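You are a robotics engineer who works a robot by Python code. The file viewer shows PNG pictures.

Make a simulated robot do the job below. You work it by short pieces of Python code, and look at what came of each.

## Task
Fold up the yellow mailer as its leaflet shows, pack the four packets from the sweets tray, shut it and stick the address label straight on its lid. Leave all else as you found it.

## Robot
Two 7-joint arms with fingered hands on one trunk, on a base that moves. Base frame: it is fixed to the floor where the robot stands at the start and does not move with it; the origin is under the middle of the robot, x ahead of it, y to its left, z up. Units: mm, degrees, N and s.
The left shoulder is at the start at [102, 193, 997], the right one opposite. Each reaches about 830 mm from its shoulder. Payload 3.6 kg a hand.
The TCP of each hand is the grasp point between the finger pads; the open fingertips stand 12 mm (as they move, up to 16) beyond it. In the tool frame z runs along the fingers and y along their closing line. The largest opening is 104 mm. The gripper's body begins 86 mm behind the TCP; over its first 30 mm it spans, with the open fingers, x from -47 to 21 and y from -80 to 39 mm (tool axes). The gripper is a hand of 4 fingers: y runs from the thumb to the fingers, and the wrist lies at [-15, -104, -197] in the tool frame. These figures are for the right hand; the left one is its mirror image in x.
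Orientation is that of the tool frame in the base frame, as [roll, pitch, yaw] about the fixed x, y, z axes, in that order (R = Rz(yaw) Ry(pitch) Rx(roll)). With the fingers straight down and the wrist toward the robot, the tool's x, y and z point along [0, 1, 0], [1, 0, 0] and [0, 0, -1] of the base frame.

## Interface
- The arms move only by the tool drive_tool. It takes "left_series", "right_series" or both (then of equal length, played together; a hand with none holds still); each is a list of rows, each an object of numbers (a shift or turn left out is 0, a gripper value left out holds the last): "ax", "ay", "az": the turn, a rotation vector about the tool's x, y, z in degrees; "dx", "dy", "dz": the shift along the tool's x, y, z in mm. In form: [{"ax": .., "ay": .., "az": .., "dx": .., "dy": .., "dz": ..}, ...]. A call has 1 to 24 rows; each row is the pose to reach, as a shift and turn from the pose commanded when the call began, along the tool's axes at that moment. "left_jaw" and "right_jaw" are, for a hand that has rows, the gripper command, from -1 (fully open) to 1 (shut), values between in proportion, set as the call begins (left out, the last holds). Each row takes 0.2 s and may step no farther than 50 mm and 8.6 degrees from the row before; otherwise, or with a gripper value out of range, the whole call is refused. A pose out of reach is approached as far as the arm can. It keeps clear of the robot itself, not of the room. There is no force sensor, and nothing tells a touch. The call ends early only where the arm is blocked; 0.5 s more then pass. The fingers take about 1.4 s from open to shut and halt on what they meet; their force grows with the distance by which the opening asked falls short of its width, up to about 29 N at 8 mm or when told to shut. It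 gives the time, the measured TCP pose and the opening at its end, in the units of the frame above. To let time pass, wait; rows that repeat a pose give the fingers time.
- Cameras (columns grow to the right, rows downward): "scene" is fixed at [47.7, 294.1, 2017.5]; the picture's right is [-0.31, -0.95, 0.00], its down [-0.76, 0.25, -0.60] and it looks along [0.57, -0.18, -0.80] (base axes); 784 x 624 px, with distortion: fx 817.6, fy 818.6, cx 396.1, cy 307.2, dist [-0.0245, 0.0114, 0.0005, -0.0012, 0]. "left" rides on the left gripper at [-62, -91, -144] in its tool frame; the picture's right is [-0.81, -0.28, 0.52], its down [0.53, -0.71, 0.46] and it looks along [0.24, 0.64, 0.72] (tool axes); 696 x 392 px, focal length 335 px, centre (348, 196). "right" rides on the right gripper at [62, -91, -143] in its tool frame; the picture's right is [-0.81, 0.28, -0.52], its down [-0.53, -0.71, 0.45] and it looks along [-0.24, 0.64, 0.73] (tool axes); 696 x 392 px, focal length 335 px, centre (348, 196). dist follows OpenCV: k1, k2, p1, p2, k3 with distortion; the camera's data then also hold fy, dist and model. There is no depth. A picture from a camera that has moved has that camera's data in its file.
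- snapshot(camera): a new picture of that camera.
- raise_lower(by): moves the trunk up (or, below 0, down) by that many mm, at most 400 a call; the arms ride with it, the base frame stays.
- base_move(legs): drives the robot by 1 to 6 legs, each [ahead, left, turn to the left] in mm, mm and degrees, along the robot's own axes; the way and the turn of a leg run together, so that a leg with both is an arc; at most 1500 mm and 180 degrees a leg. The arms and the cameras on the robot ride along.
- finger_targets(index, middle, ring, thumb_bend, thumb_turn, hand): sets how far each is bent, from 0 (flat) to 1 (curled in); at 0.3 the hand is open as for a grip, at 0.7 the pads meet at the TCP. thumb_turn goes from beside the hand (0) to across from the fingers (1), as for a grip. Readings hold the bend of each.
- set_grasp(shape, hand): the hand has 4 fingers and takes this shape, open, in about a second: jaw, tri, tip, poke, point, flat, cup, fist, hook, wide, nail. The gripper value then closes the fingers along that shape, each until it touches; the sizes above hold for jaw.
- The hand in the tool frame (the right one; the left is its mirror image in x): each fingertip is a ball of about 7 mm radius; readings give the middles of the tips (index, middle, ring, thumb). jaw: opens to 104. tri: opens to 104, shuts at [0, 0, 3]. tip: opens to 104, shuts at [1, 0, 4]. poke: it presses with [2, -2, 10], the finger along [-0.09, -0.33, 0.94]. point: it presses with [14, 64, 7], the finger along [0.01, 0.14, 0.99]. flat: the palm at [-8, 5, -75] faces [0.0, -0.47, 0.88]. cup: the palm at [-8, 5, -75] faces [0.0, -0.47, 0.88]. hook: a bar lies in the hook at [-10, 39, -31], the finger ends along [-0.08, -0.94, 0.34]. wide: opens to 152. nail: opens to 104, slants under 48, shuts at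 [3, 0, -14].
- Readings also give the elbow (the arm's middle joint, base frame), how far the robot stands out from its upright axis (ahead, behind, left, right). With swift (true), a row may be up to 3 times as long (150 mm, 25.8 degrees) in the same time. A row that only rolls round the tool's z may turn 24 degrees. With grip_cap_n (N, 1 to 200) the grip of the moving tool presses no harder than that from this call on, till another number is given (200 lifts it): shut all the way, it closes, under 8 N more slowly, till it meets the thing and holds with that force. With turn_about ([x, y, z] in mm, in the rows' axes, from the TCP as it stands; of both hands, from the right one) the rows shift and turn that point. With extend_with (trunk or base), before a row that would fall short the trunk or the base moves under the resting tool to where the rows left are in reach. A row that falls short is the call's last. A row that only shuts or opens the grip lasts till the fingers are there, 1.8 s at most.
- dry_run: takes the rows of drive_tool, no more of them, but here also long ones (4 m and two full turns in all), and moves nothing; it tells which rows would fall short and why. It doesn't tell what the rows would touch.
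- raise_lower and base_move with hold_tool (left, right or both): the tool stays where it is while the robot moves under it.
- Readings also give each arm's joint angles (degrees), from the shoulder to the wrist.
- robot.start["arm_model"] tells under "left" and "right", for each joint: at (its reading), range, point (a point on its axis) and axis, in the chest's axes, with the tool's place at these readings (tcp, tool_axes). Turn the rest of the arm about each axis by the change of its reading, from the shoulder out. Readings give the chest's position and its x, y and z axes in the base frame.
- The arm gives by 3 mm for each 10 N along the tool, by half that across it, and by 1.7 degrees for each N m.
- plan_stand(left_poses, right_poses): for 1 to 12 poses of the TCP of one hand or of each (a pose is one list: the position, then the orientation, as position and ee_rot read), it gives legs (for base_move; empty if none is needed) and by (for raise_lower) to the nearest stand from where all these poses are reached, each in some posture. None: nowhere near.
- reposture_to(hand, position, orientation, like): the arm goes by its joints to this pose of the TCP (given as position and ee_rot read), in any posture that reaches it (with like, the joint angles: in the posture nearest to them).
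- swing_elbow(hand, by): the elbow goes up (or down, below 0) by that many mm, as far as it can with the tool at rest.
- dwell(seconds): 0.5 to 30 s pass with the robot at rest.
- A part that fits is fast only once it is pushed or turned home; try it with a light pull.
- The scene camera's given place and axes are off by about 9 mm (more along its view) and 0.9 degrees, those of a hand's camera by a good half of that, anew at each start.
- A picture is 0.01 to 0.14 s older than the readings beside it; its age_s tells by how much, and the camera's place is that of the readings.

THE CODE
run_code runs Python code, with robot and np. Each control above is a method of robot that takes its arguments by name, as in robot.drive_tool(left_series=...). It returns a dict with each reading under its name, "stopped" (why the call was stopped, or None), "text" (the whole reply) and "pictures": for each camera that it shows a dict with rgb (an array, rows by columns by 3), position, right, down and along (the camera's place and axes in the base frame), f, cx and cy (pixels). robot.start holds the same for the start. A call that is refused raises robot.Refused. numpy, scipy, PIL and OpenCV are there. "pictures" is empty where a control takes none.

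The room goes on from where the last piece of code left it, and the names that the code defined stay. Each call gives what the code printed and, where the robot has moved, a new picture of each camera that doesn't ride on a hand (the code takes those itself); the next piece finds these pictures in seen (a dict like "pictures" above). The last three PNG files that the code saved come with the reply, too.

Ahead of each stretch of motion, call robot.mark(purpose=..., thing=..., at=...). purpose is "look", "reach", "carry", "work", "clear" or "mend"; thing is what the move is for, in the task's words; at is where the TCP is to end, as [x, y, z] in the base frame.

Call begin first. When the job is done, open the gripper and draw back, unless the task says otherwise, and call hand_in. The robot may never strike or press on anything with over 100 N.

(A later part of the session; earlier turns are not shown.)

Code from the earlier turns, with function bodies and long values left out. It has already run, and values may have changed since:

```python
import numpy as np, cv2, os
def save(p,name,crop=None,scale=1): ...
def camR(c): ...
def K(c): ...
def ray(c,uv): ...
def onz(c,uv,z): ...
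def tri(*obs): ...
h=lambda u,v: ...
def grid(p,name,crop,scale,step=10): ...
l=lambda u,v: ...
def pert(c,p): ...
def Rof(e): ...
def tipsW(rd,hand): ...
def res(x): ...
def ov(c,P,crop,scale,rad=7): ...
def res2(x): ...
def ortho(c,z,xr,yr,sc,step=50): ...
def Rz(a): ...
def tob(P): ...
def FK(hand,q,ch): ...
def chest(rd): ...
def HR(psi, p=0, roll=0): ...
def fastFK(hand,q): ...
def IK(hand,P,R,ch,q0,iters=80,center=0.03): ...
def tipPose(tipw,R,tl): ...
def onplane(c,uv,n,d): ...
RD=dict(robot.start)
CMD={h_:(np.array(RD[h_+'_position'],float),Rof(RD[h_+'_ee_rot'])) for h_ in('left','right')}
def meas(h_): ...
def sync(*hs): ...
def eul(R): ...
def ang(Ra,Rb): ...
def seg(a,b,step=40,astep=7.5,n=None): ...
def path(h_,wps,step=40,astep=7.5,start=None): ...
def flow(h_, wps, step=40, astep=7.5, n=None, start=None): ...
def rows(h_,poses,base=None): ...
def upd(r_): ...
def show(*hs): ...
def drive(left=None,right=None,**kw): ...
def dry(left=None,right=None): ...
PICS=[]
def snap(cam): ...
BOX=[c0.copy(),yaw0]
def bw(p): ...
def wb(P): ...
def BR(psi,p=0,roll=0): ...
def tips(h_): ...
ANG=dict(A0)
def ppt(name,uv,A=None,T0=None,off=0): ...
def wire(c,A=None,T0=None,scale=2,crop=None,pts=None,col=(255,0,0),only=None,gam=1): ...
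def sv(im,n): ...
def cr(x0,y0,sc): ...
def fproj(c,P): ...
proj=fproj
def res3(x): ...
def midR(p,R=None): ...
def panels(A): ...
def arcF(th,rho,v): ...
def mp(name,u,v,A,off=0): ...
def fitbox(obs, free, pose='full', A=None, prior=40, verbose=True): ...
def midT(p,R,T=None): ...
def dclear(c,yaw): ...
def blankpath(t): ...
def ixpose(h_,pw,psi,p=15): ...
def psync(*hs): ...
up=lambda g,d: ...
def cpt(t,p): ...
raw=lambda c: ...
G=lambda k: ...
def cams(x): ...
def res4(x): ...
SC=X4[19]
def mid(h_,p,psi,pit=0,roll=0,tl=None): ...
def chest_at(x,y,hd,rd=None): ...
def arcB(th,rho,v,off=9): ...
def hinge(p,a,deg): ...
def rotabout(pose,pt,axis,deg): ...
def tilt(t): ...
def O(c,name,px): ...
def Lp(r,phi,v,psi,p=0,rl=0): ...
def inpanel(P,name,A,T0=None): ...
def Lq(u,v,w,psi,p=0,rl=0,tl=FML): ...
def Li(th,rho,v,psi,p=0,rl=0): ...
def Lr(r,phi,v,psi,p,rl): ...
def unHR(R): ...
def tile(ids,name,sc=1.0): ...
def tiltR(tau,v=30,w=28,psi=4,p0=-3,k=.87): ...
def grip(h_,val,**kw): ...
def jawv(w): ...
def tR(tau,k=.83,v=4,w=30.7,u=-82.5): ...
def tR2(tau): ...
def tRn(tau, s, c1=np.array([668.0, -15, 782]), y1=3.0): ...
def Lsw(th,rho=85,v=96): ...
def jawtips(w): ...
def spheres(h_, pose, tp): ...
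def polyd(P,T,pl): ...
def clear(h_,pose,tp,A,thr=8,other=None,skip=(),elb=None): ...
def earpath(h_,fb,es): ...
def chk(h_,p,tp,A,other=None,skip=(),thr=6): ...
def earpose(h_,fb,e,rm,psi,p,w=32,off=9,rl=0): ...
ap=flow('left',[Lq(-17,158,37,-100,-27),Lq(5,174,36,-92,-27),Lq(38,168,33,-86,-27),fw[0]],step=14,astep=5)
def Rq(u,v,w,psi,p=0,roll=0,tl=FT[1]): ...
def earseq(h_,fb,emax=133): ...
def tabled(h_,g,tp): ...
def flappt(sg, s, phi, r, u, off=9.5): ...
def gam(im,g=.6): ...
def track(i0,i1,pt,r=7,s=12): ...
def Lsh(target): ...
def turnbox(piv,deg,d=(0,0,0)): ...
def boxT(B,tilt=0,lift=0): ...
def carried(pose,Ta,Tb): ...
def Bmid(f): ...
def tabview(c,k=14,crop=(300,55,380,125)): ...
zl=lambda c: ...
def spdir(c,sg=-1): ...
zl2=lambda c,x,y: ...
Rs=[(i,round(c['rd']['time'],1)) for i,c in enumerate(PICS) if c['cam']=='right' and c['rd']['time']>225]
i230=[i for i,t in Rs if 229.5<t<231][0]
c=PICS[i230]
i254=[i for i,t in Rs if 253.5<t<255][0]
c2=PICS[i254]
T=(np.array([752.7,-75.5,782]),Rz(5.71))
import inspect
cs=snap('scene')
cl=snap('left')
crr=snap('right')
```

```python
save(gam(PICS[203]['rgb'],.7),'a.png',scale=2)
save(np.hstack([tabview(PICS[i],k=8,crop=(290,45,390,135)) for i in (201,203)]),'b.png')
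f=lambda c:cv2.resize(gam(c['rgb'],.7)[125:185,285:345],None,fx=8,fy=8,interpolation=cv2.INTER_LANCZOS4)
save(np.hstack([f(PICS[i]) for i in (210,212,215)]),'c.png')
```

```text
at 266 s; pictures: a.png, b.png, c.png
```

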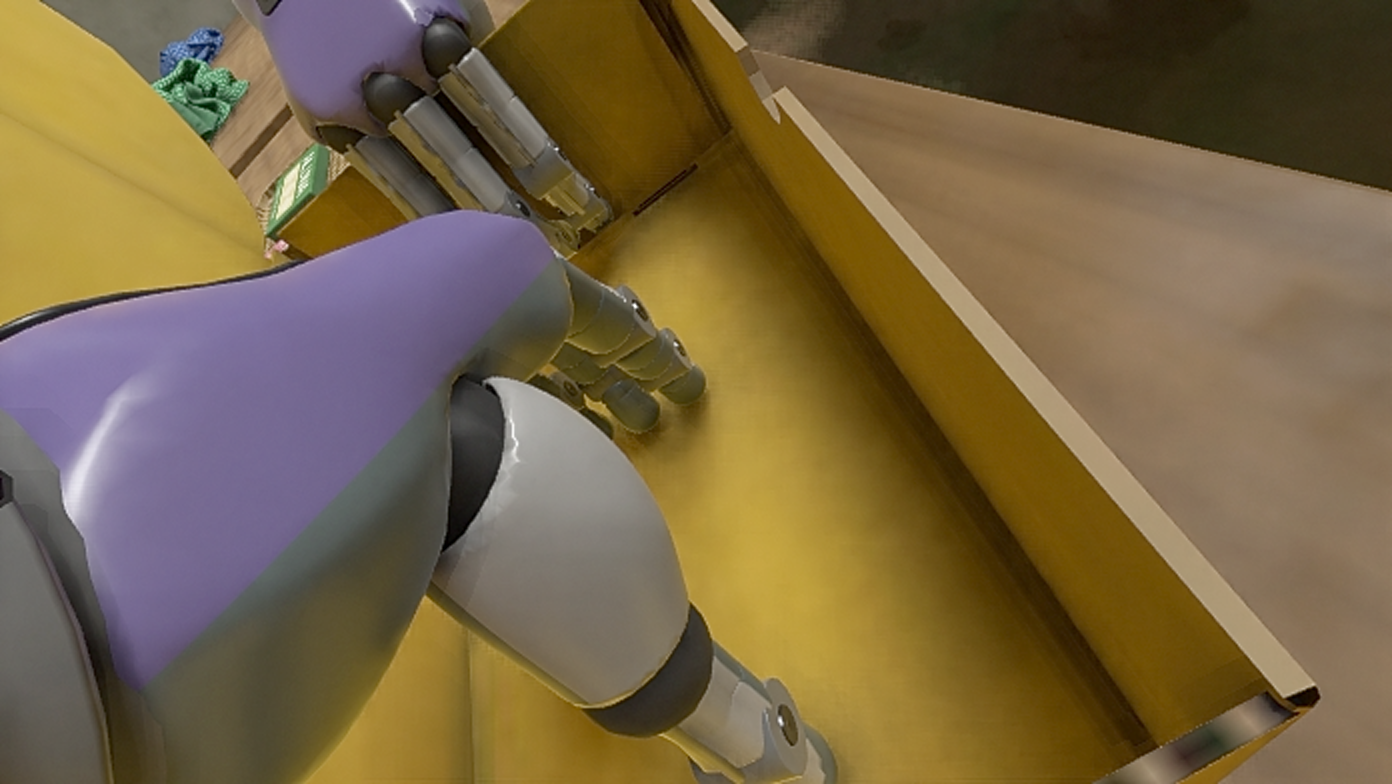

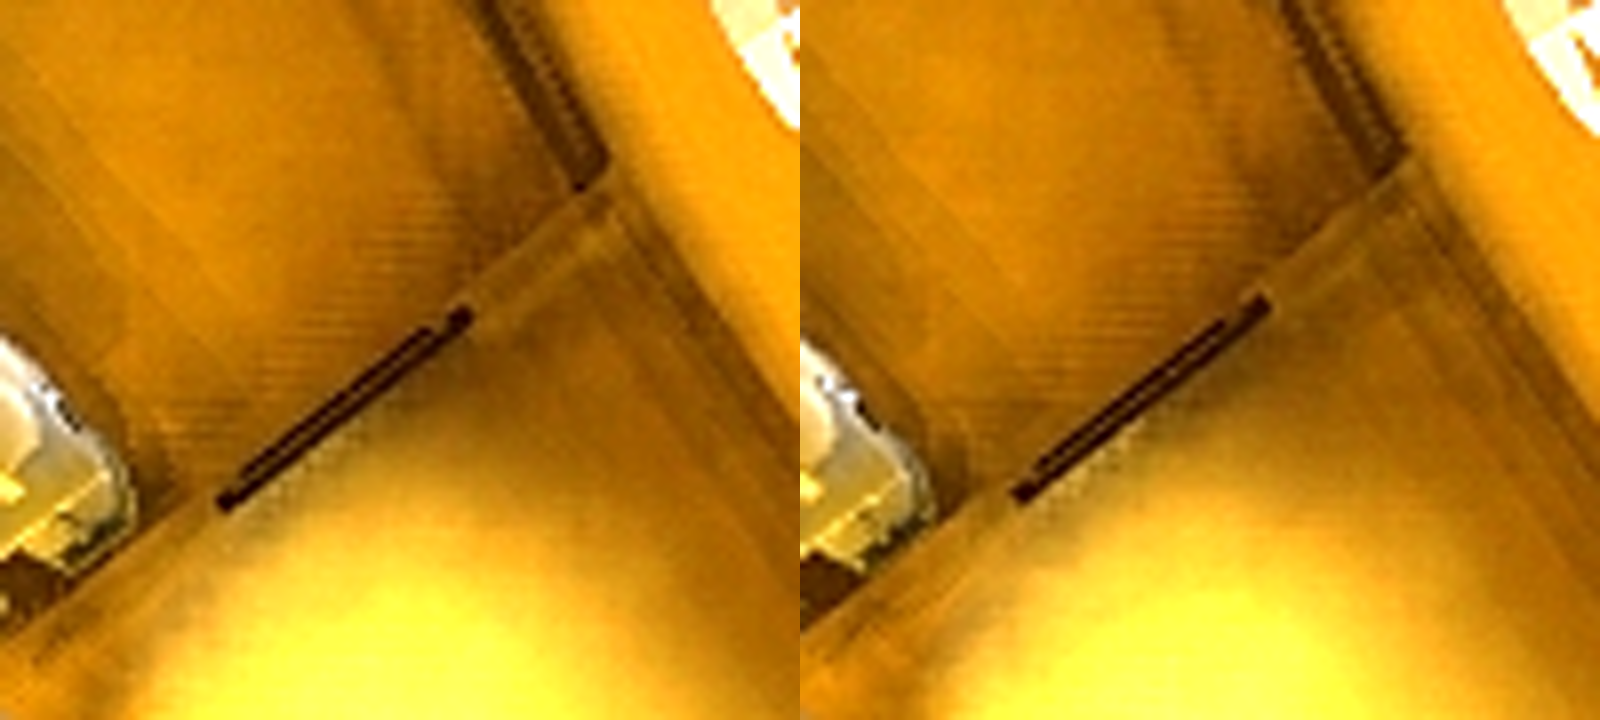

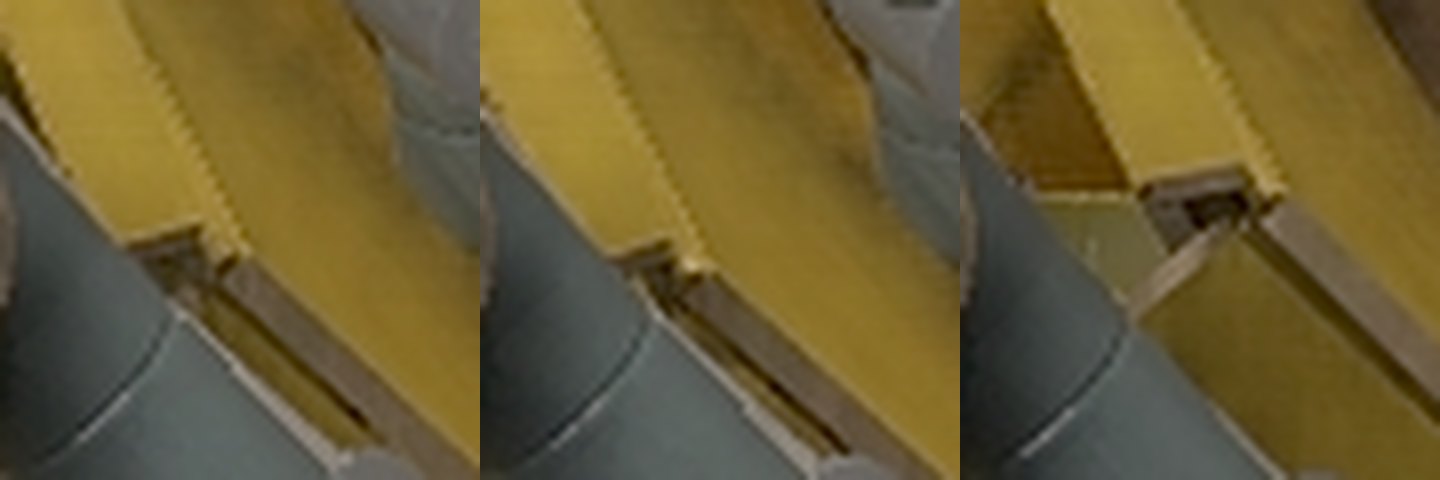

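```python
print([k for k in RD.keys()])
for i in (179,199,202,209,211,214):
    rd=PICS[i]['rd'];T=tipsW(rd,'right');print(i,rd['right_gripper_width']);print(np.round(wb(T),1).tolist())
print(wb(meas('right')[0]),wb(meas('left')[0]))
g=(bw([-12,-123,18]),BR(90,14));dry(right=seg(CMD['right'],g))
print(IK('right',g[0],g[1],chest(RD),RD['right_joint angles'])[:2])
```

```text
['stopped', 'text', 'time', 'left_position', 'left_ee_rot', 'left_gripper_width', 'left_shape', 'left_bend', 'left_fingertips', 'left_joint angles', 'left_elbow', 'right_position', 'right_ee_rot', 'right_gripper_width', 'right_shape', 'right_bend', 'right_fingertips', 'right_joint angles', 'right_elbow', 'trunk travel left (down, up)', 'robot x, y, heading', 'stands out', 'chest position', 'chest axes', 'pictures', 'arm_model', "left joints allow a turn about the tool's z of", "right joints allow a turn about the tool's z of"]
179 7.6
[[-15.0, -38.0, 17.6], [3.7, -49.6, 15.0], [19.8, -60.2, 24.0], [-16.8, -59.5, 25.2]]
199 17.5
[[-21.3, -107.8, 16.3], [-4.1, -106.6, 17.8], [11.2, -105.5, 18.7], [-15.1, -127.3, 18.2]]
202 17.1
[[-21.0, -109.2, 15.2], [-3.8, -108.0, 16.8], [12.4, -107.7, 17.7], [-14.8, -126.1, 17.6]]
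209 16.3
[[-18.3, -107.1, 16.1], [-1.7, -106.1, 18.1], [13.9, -106.0, 19.8], [-11.5, -125.4, 17.0]]
211 15.7
[[-17.1, -106.1, 12.7], [-0.9, -105.5, 13.6], [16.1, -105.8, 15.8], [-12.4, -124.3, 14.7]]
214 43.1
[[-19.0, -94.1, 9.8], [-1.8, -93.5, 10.1], [14.3, -93.7, 14.1], [-11.6, -151.8, 10.9]]
[ -12.4 -123.1   14.1] [-122.8 -100.4   42.4]
every row is in reach
right fingertips at the last pose, as now bent (base frame): [[747.0, -173.0, 801.0], [764.0, -172.0, 802.0], [780.0, -172.0, 806.0], [758.0, -229.0, 789.0]]
(array([ 91.8,  18.4, -53.7,  44.3, 103.9, -87.6, -92. ]), np.float64(4.844212491103943e-13))
at 266 s; pictures: scene
```

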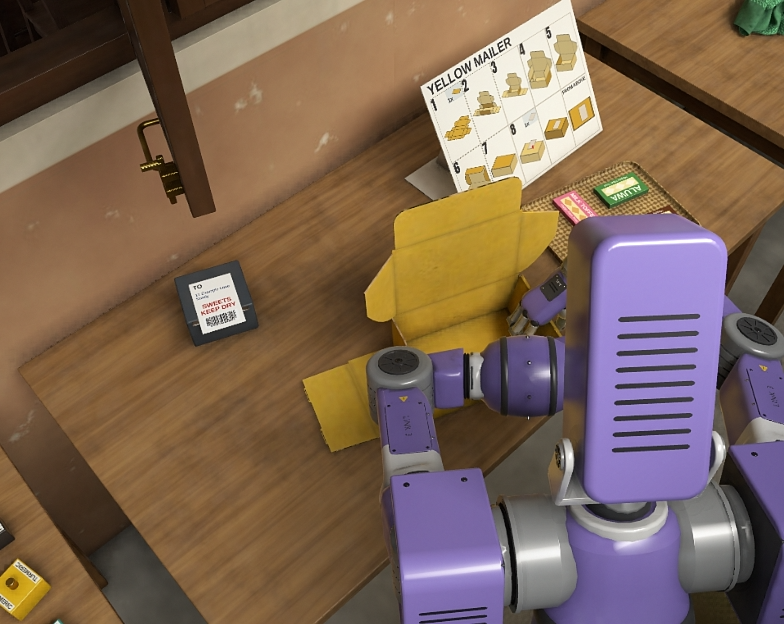

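```python
robot.mark(purpose='mend',thing='right inner flap of the mailer: press its tabs into the slots',at=bw([-12,-122,16]).tolist())
psync('right')
drive(right=seg(CMD['right'],(bw([-12,-122,27]),BR(90,14)),n=4),right_jaw=1.0,grip_cap_n=9)
grip('right',1.0)
print(np.round(wb(tips('right')),1).tolist());show('right')
c0=snap('left')
drive(right=seg(CMD['right'],(bw([-12,-122,17]),BR(90,14)),n=2))
print(np.round(wb(tips('right')),1).tolist());show('right')
c1=snap('left');c2=snap('right')
f=lambda c:cv2.resize(gam(c['rgb'],.7)[60:200,260:380],None,fx=6,fy=6,interpolation=cv2.INTER_LANCZOS4)
save(np.hstack([f(c0),f(c1)]),'a.png');save(gam(c2['rgb'],.7),'b.png',scale=2)
```

```text
grip right 18.0 t 267.6
[[-17.6, -107.6, 28.6], [0.1, -109.1, 27.4], [15.9, -107.3, 31.4], [-12.0, -131.2, 23.6]]
right pos [ 756.2 -201.2  809.1] dev [0.9 0.6 0.1] rotdev [ 0.1 -0.1 -0. ] w 18.0 q [ 98.  21. -70.  45. 118. -82. -93.] elbow [ 496. -366. 1021.]
[[-17.6, -109.5, 22.1], [-0.7, -109.8, 20.8], [14.8, -108.1, 24.2], [-12.5, -129.6, 17.9]]
right pos [ 755.5 -201.2  802.8] dev [0.2 0.6 3.8] rotdev [ 0.2 -0.2  0.1] w 13.5 q [ 97.  20. -70.  43. 118. -82. -95.] elbow [ 498. -361. 1020.]
at 269 s; pictures: scene, a.png, b.png
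```

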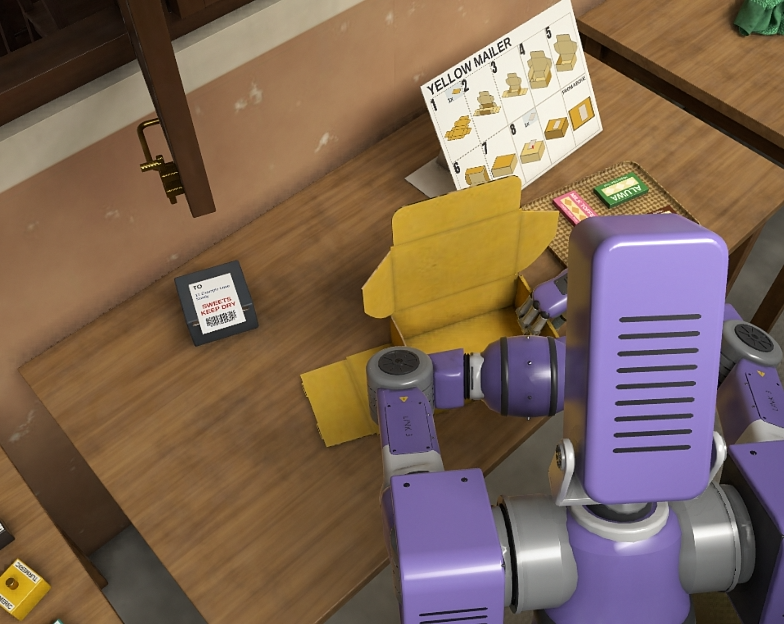

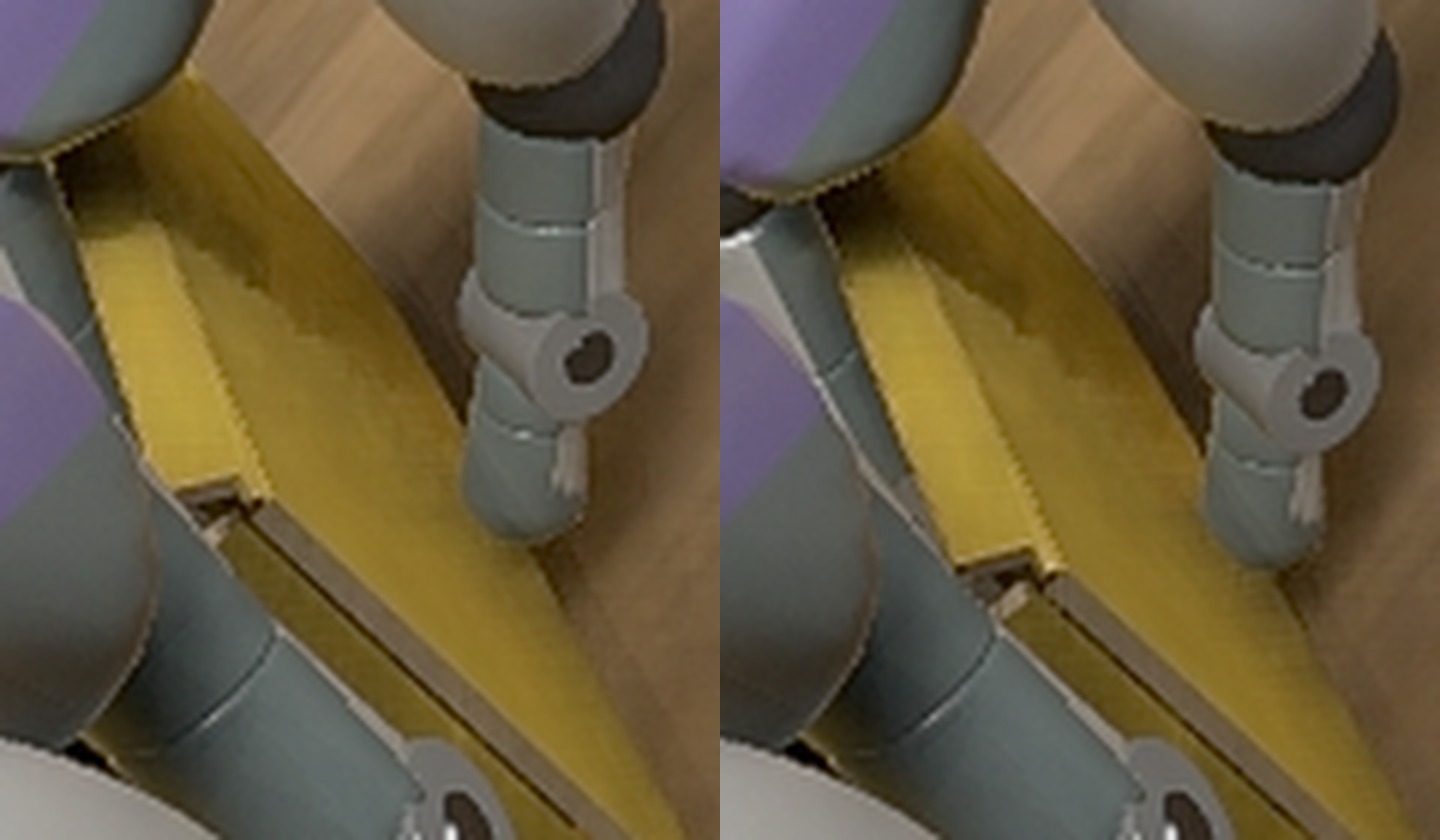

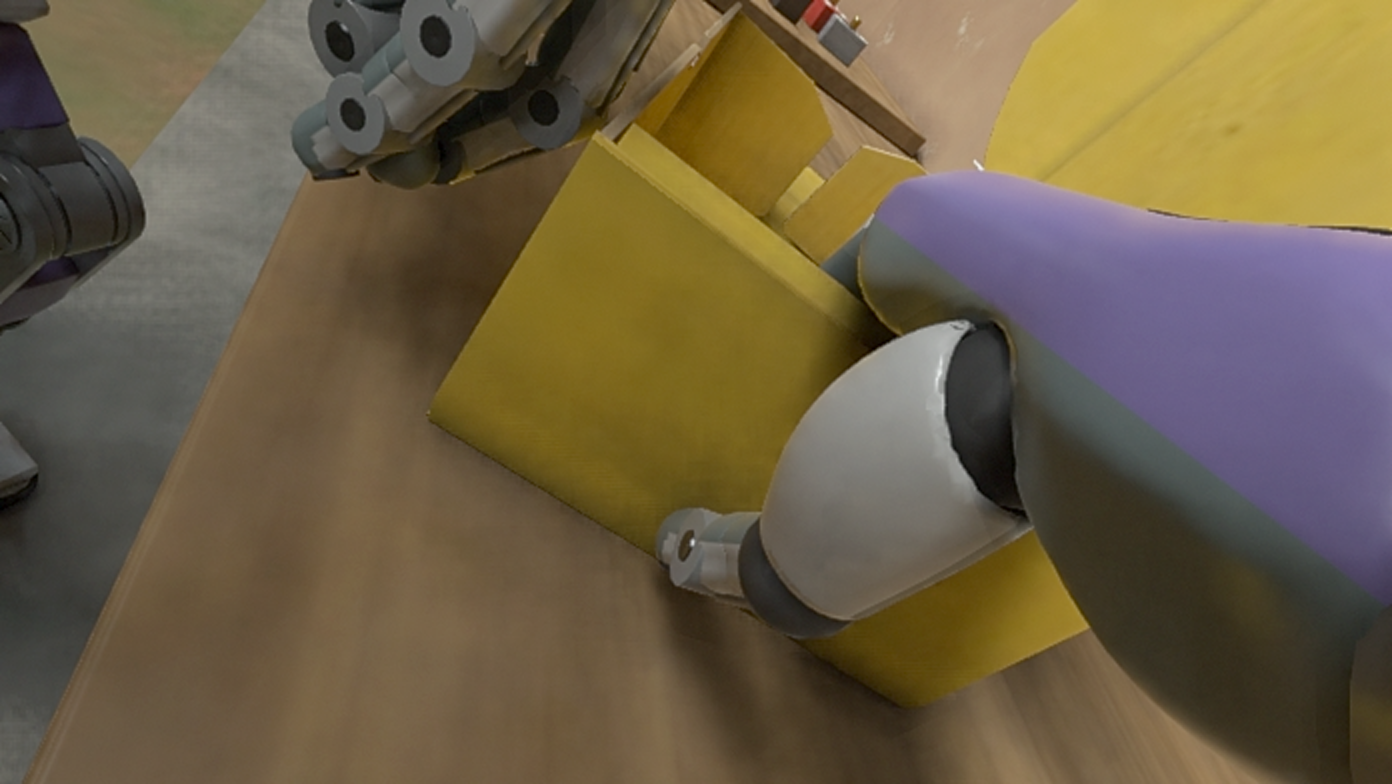

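```python
drive(right=seg(CMD['right'],(bw([-12,-121.5,7]),BR(90,14)),n=3))
print(np.round(wb(tips('right')),1).tolist());show('right')
c3=snap('left');c4=snap('right')
save(np.hstack([f(c1),f(c3)]),'a.png');save(gam(c4['rgb'],.7),'b.png',scale=2)
```

```text
[[-16.4, -108.5, 14.0], [0.5, -108.8, 12.7], [16.0, -107.1, 16.1], [-10.7, -128.9, 10.1]]
right pos [ 756.6 -200.1  794.7] dev [1.3 1.2 5.7] rotdev [ 0.2 -0.2 -0. ] w 13.5 q [ 96.  20. -69.  42. 118. -82. -96.] elbow [ 497. -355. 1017.]
at 269 s; pictures: scene, a.png, b.png
```

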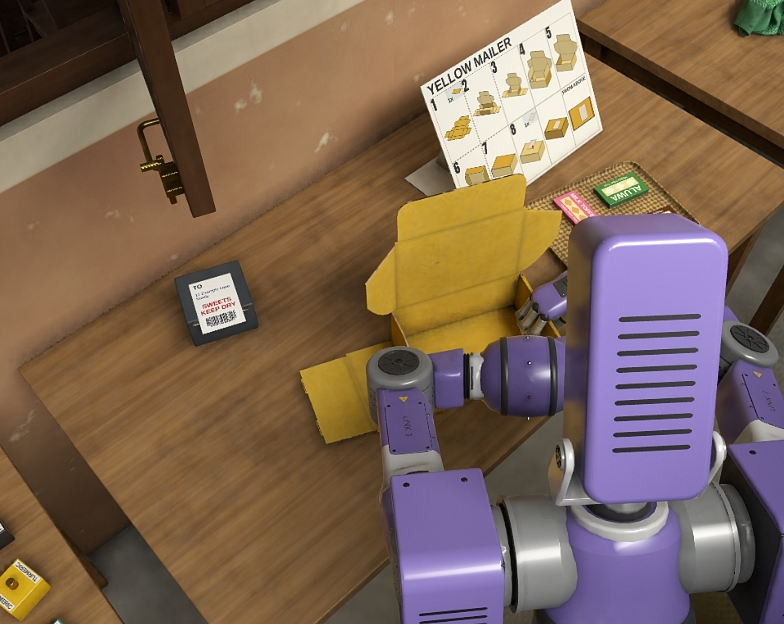

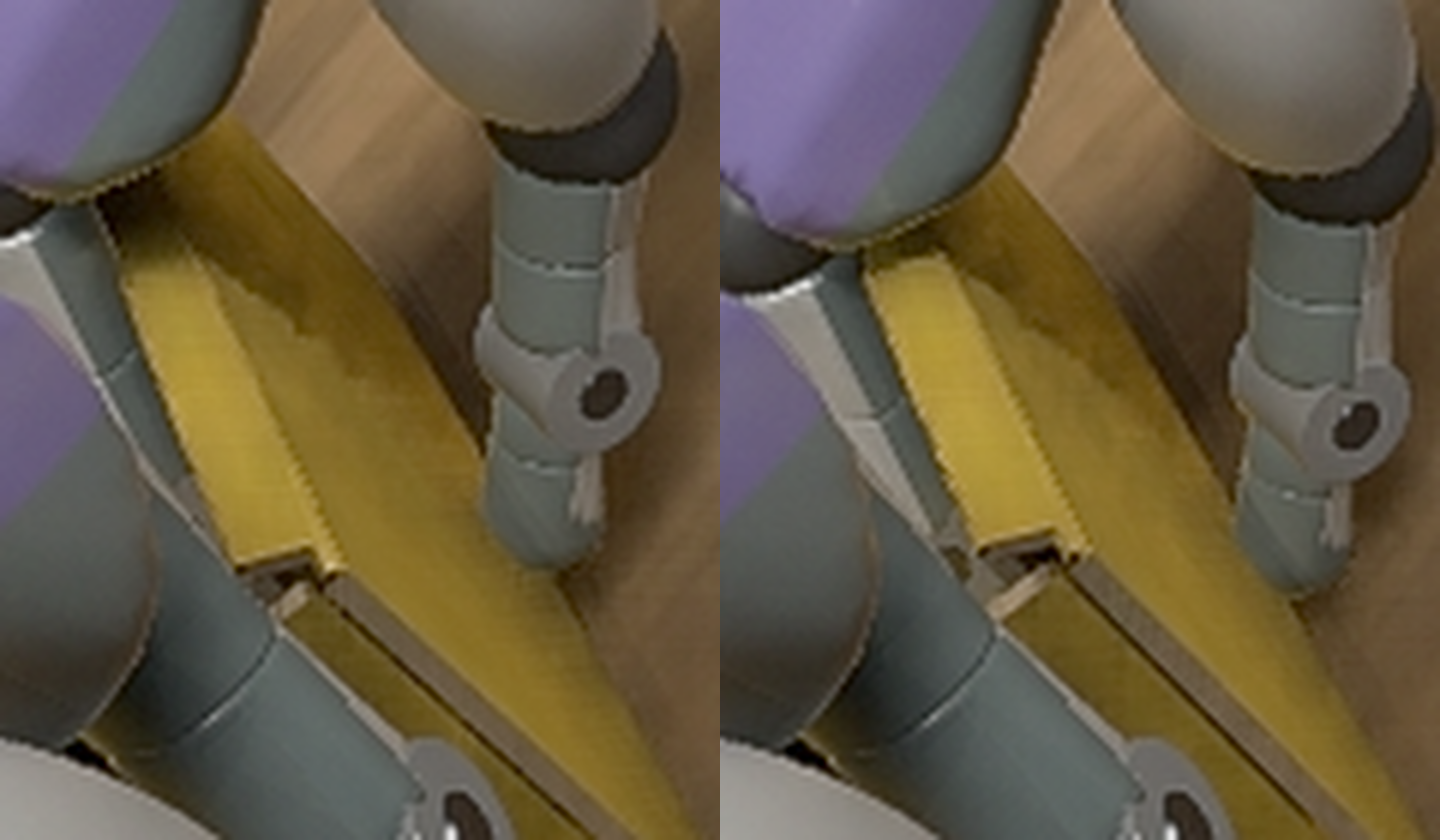

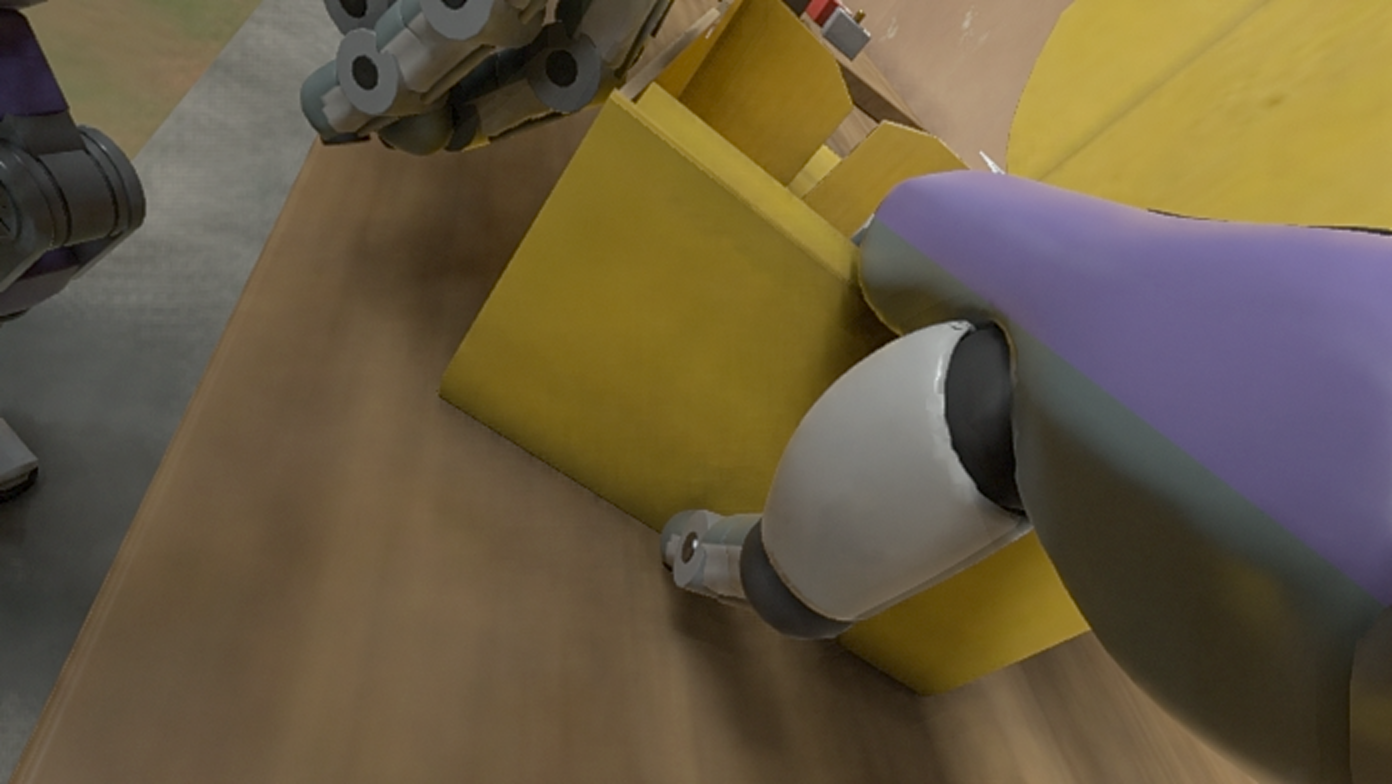

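```python
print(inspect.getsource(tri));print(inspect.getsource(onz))
ap=tri([(c3,(303.3,151.3)),(c4,(326,41))]) if 'obs' in inspect.getsource(tri) or True else None
print(ap)
```

```text
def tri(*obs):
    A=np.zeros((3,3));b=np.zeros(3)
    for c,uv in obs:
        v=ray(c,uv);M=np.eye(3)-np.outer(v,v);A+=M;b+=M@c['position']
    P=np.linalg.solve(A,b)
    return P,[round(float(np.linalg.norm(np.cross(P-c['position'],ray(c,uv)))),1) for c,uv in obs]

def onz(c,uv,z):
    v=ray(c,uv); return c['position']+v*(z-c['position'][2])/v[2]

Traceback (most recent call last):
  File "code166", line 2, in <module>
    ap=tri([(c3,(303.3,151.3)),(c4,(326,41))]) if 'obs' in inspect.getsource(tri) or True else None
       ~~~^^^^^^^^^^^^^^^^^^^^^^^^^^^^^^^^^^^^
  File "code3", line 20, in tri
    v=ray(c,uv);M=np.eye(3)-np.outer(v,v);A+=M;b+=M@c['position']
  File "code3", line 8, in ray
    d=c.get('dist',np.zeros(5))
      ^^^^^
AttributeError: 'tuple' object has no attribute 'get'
at 269 s; pictures: none, as the robot has not moved
```

```python
P,R=meas('right')
for n,a,b in (('apex',(303.3,151.3),(326,41)),('walltop',(321.7,152),(307.5,45))):
    X,e=tri((c3,a),(c4,b));print(n,wb(X),e,'tool',(X-P)@R)
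print('wall bottom front',wb(onz(c4,(220,198),780)),'back',wb(onz(c4,(464,347),780)))
save(gam(c3['rgb'],.7),'a.png',scale=2)
save(cv2.resize(gam(c3['rgb'],.6)[60:130,250:340],None,fx=12,fy=12,interpolation=cv2.INTER_LANCZOS4),'b.png')
```

```text
apex [ -77.1 -116.5   86.1] [0.4, 0.4] tool [ 66.3  21.9 -70.4]
walltop [ -81.6 -123.6   82.6] [1.1, 1.1] tool [ 70.8  14.2 -68.8]
wall bottom front [ -79.5 -121.9   -2. ] back [  83.8 -125.9   -2. ]
at 269 s; pictures: a.png, b.png
```

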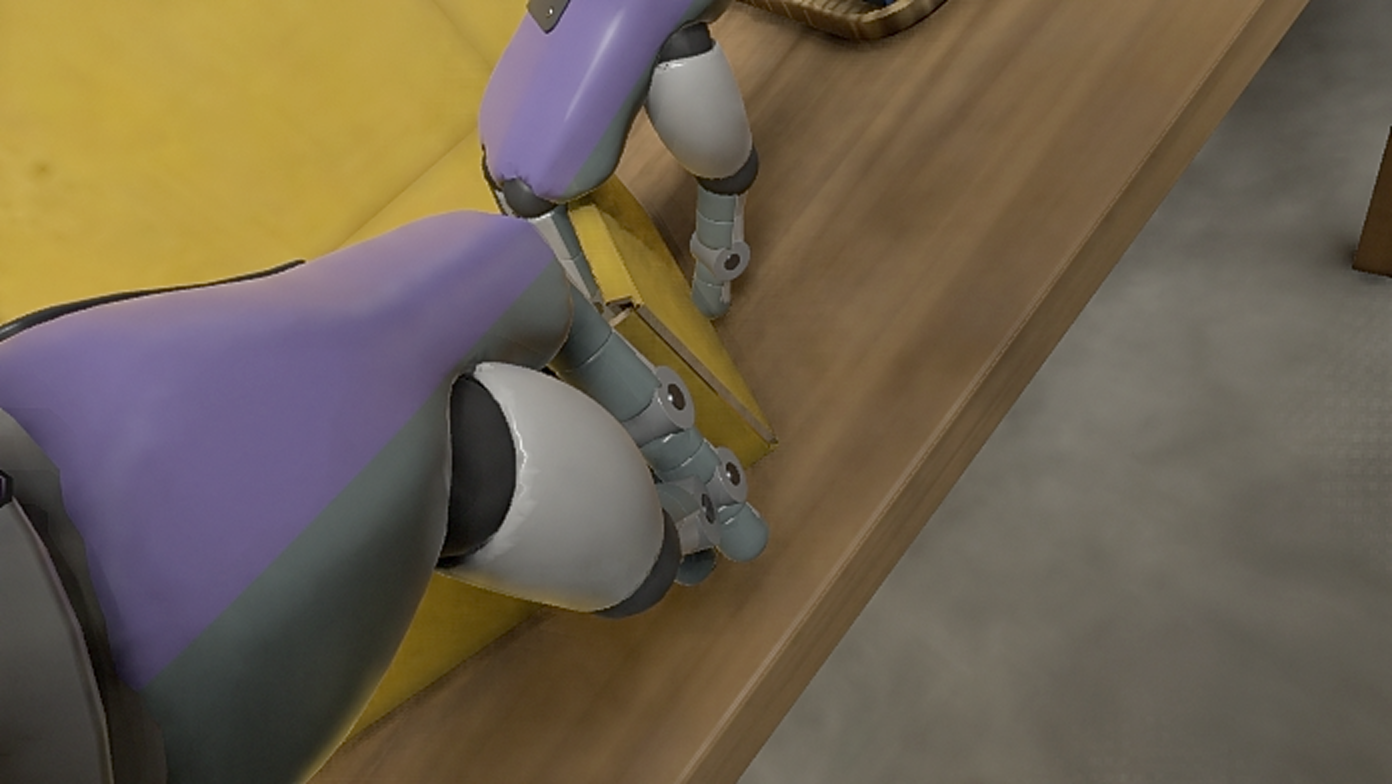

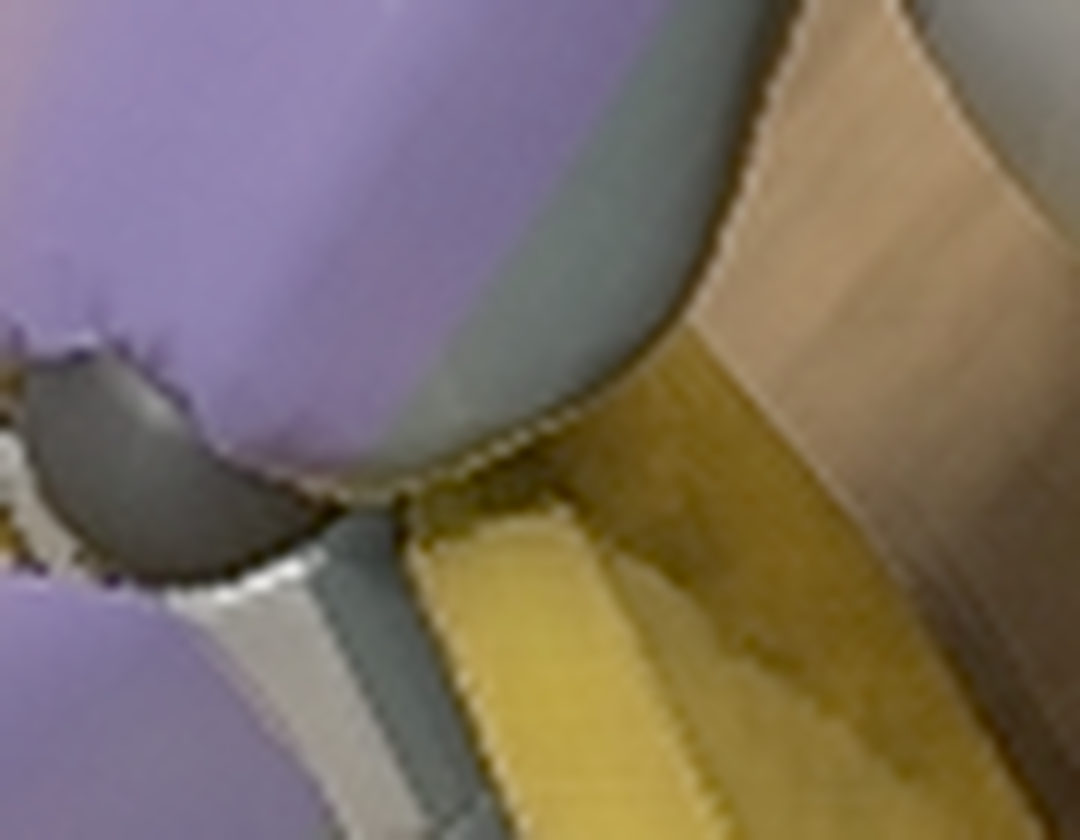

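```python
drive(right=seg(CMD['right'],(bw([-12,-120.5,-2]),BR(90,14)),n=3))
print(np.round(wb(tips('right')),1).tolist());show('right')
c5=snap('left');c6=snap('right')
save(np.hstack([f(c3),f(c5)]),'a.png');save(gam(c6['rgb'],.7),'b.png',scale=2)
```

```text
[[-16.0, -110.2, 10.2], [0.5, -110.6, 9.4], [16.1, -108.9, 13.5], [-10.3, -129.9, 6.4]]
right pos [ 756.9 -201.9  792.1] dev [ 1.7 -1.6 12.1] rotdev [ 0.  -0.5 -0. ] w 12.4 q [ 97.  19. -69.  40. 118. -82. -97.] elbow [ 502. -353. 1019.]
at 270 s; pictures: scene, a.png, b.png
```

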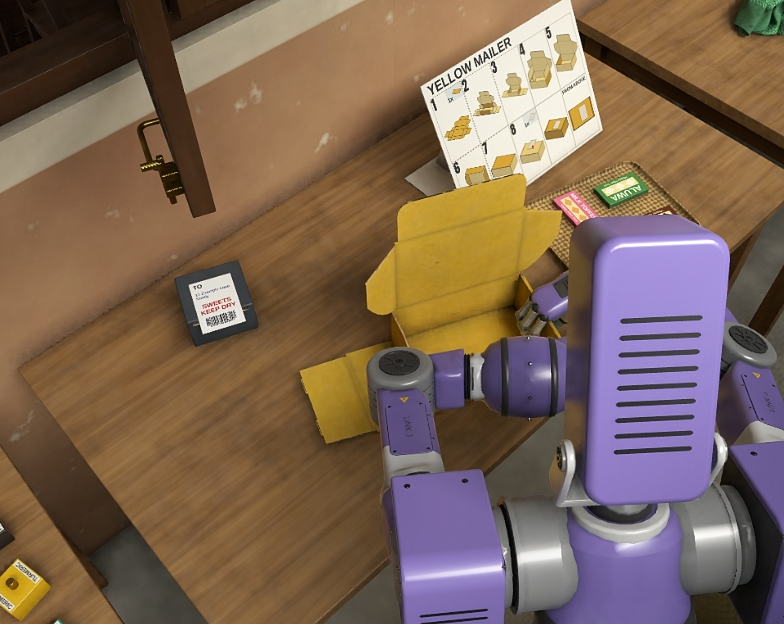

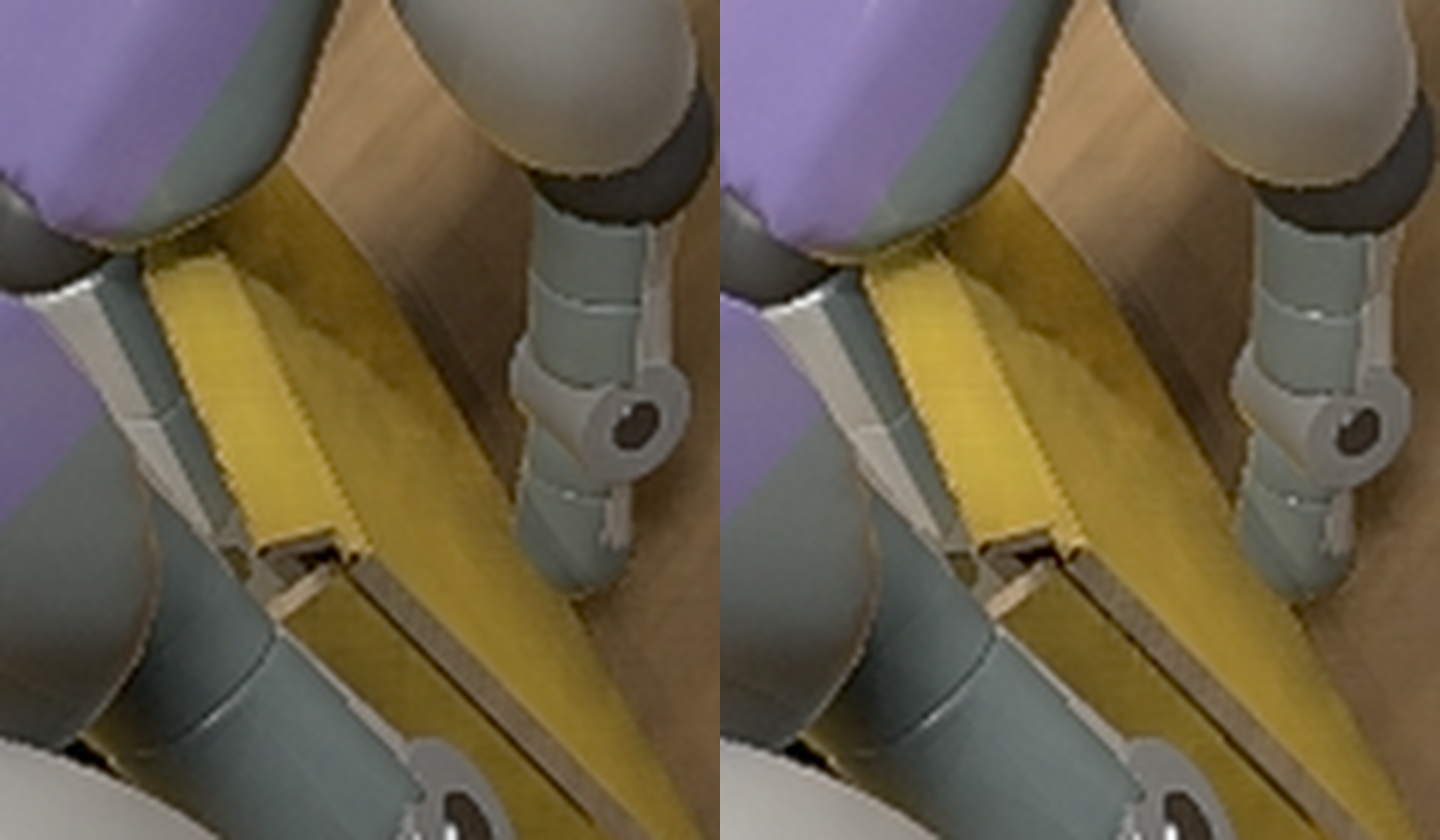

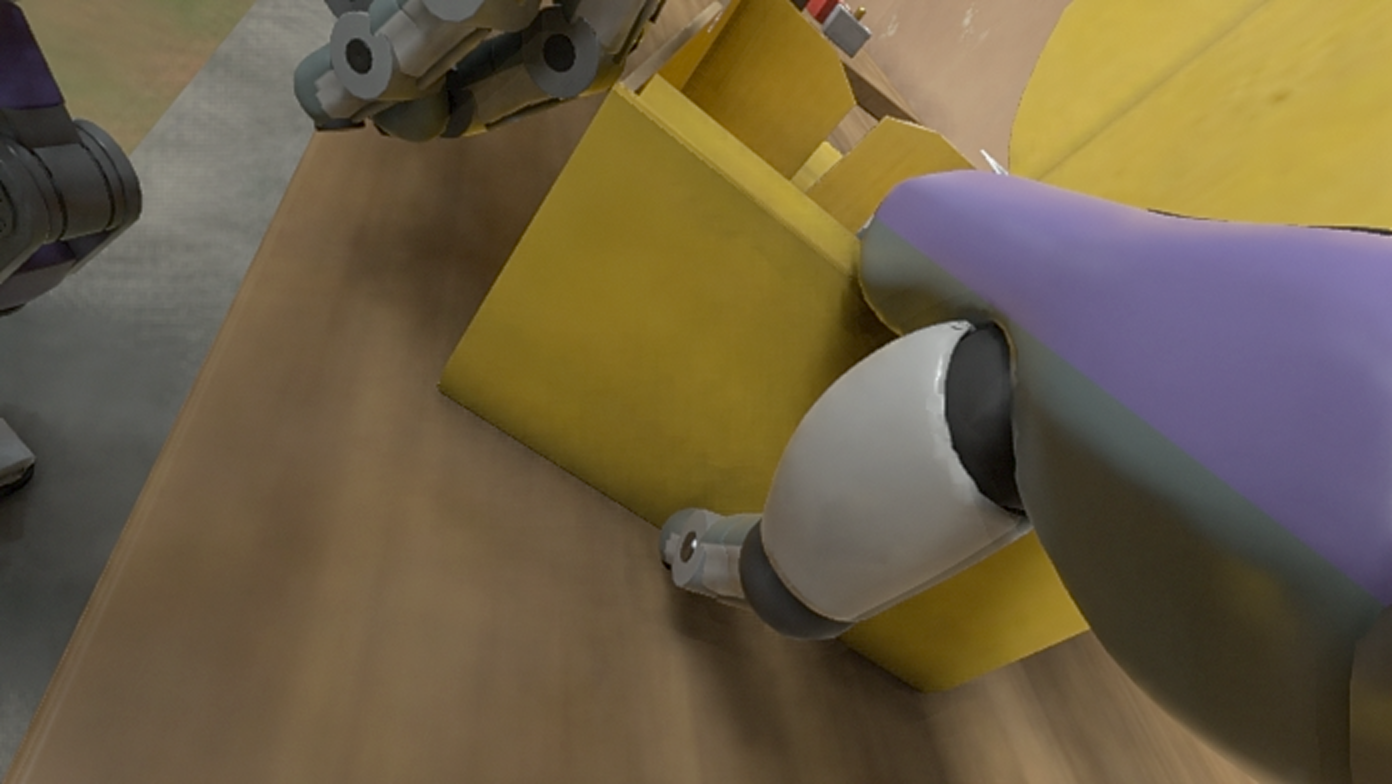

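```python
save(gam(PICS[182]['rgb'],.7),'a.png',scale=2);save(gam(PICS[185]['rgb'],.7),'b.png',scale=2);save(gam(PICS[194]['rgb'],.7),'c.png',scale=2)
```

```text
at 270 s; pictures: a.png, b.png, c.png
```

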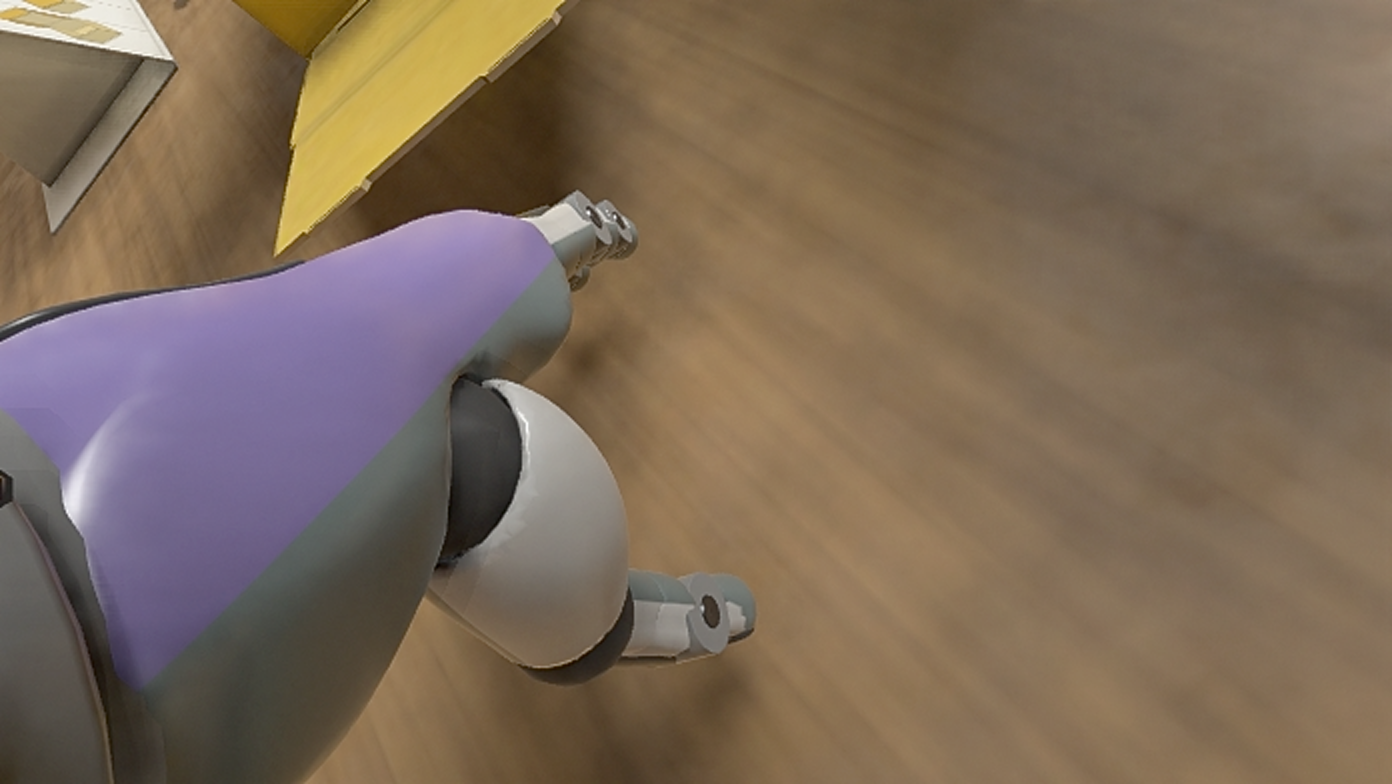

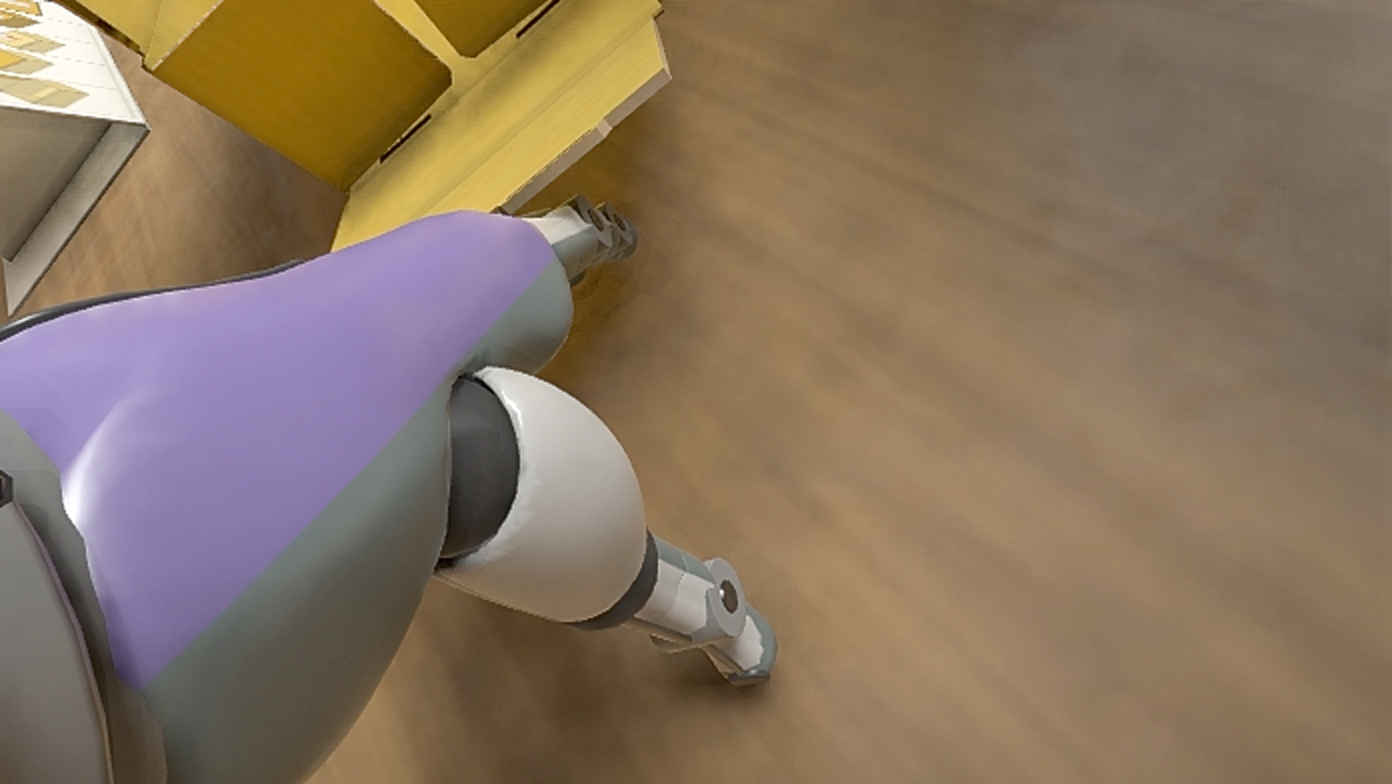

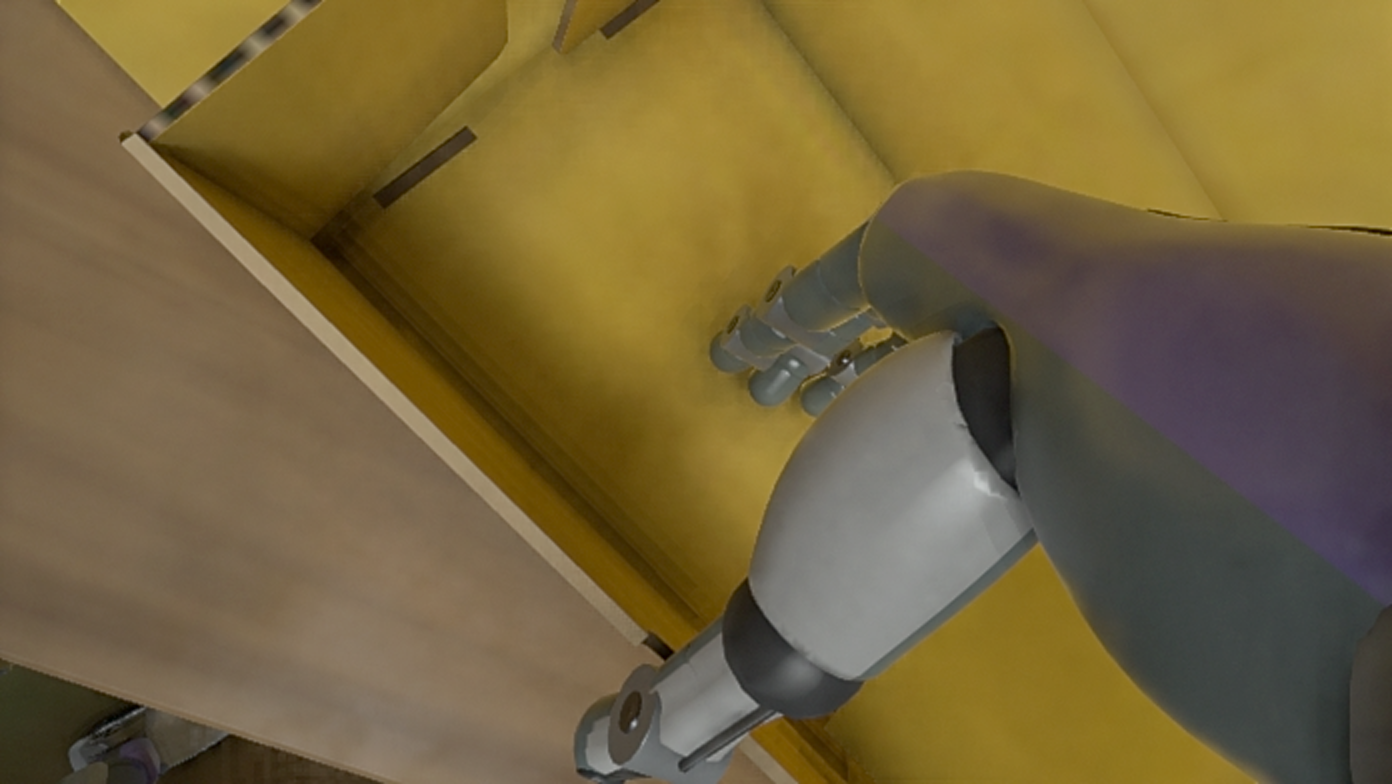

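```python
Z=lambda c,cr_,k,g=.7:cv2.resize(gam(c['rgb'],g)[cr_[1]:cr_[3],cr_[0]:cr_[2]],None,fx=k,fy=k,interpolation=cv2.INTER_LANCZOS4)
save(Z(PICS[185],(240,20,345,115),10),'a.png');save(Z(PICS[194],(170,45,260,120),12),'b.png');save(Z(PICS[182],(130,0,300,135),7),'c.png')
```

```text
at 270 s; pictures: a.png, b.png, c.png
```

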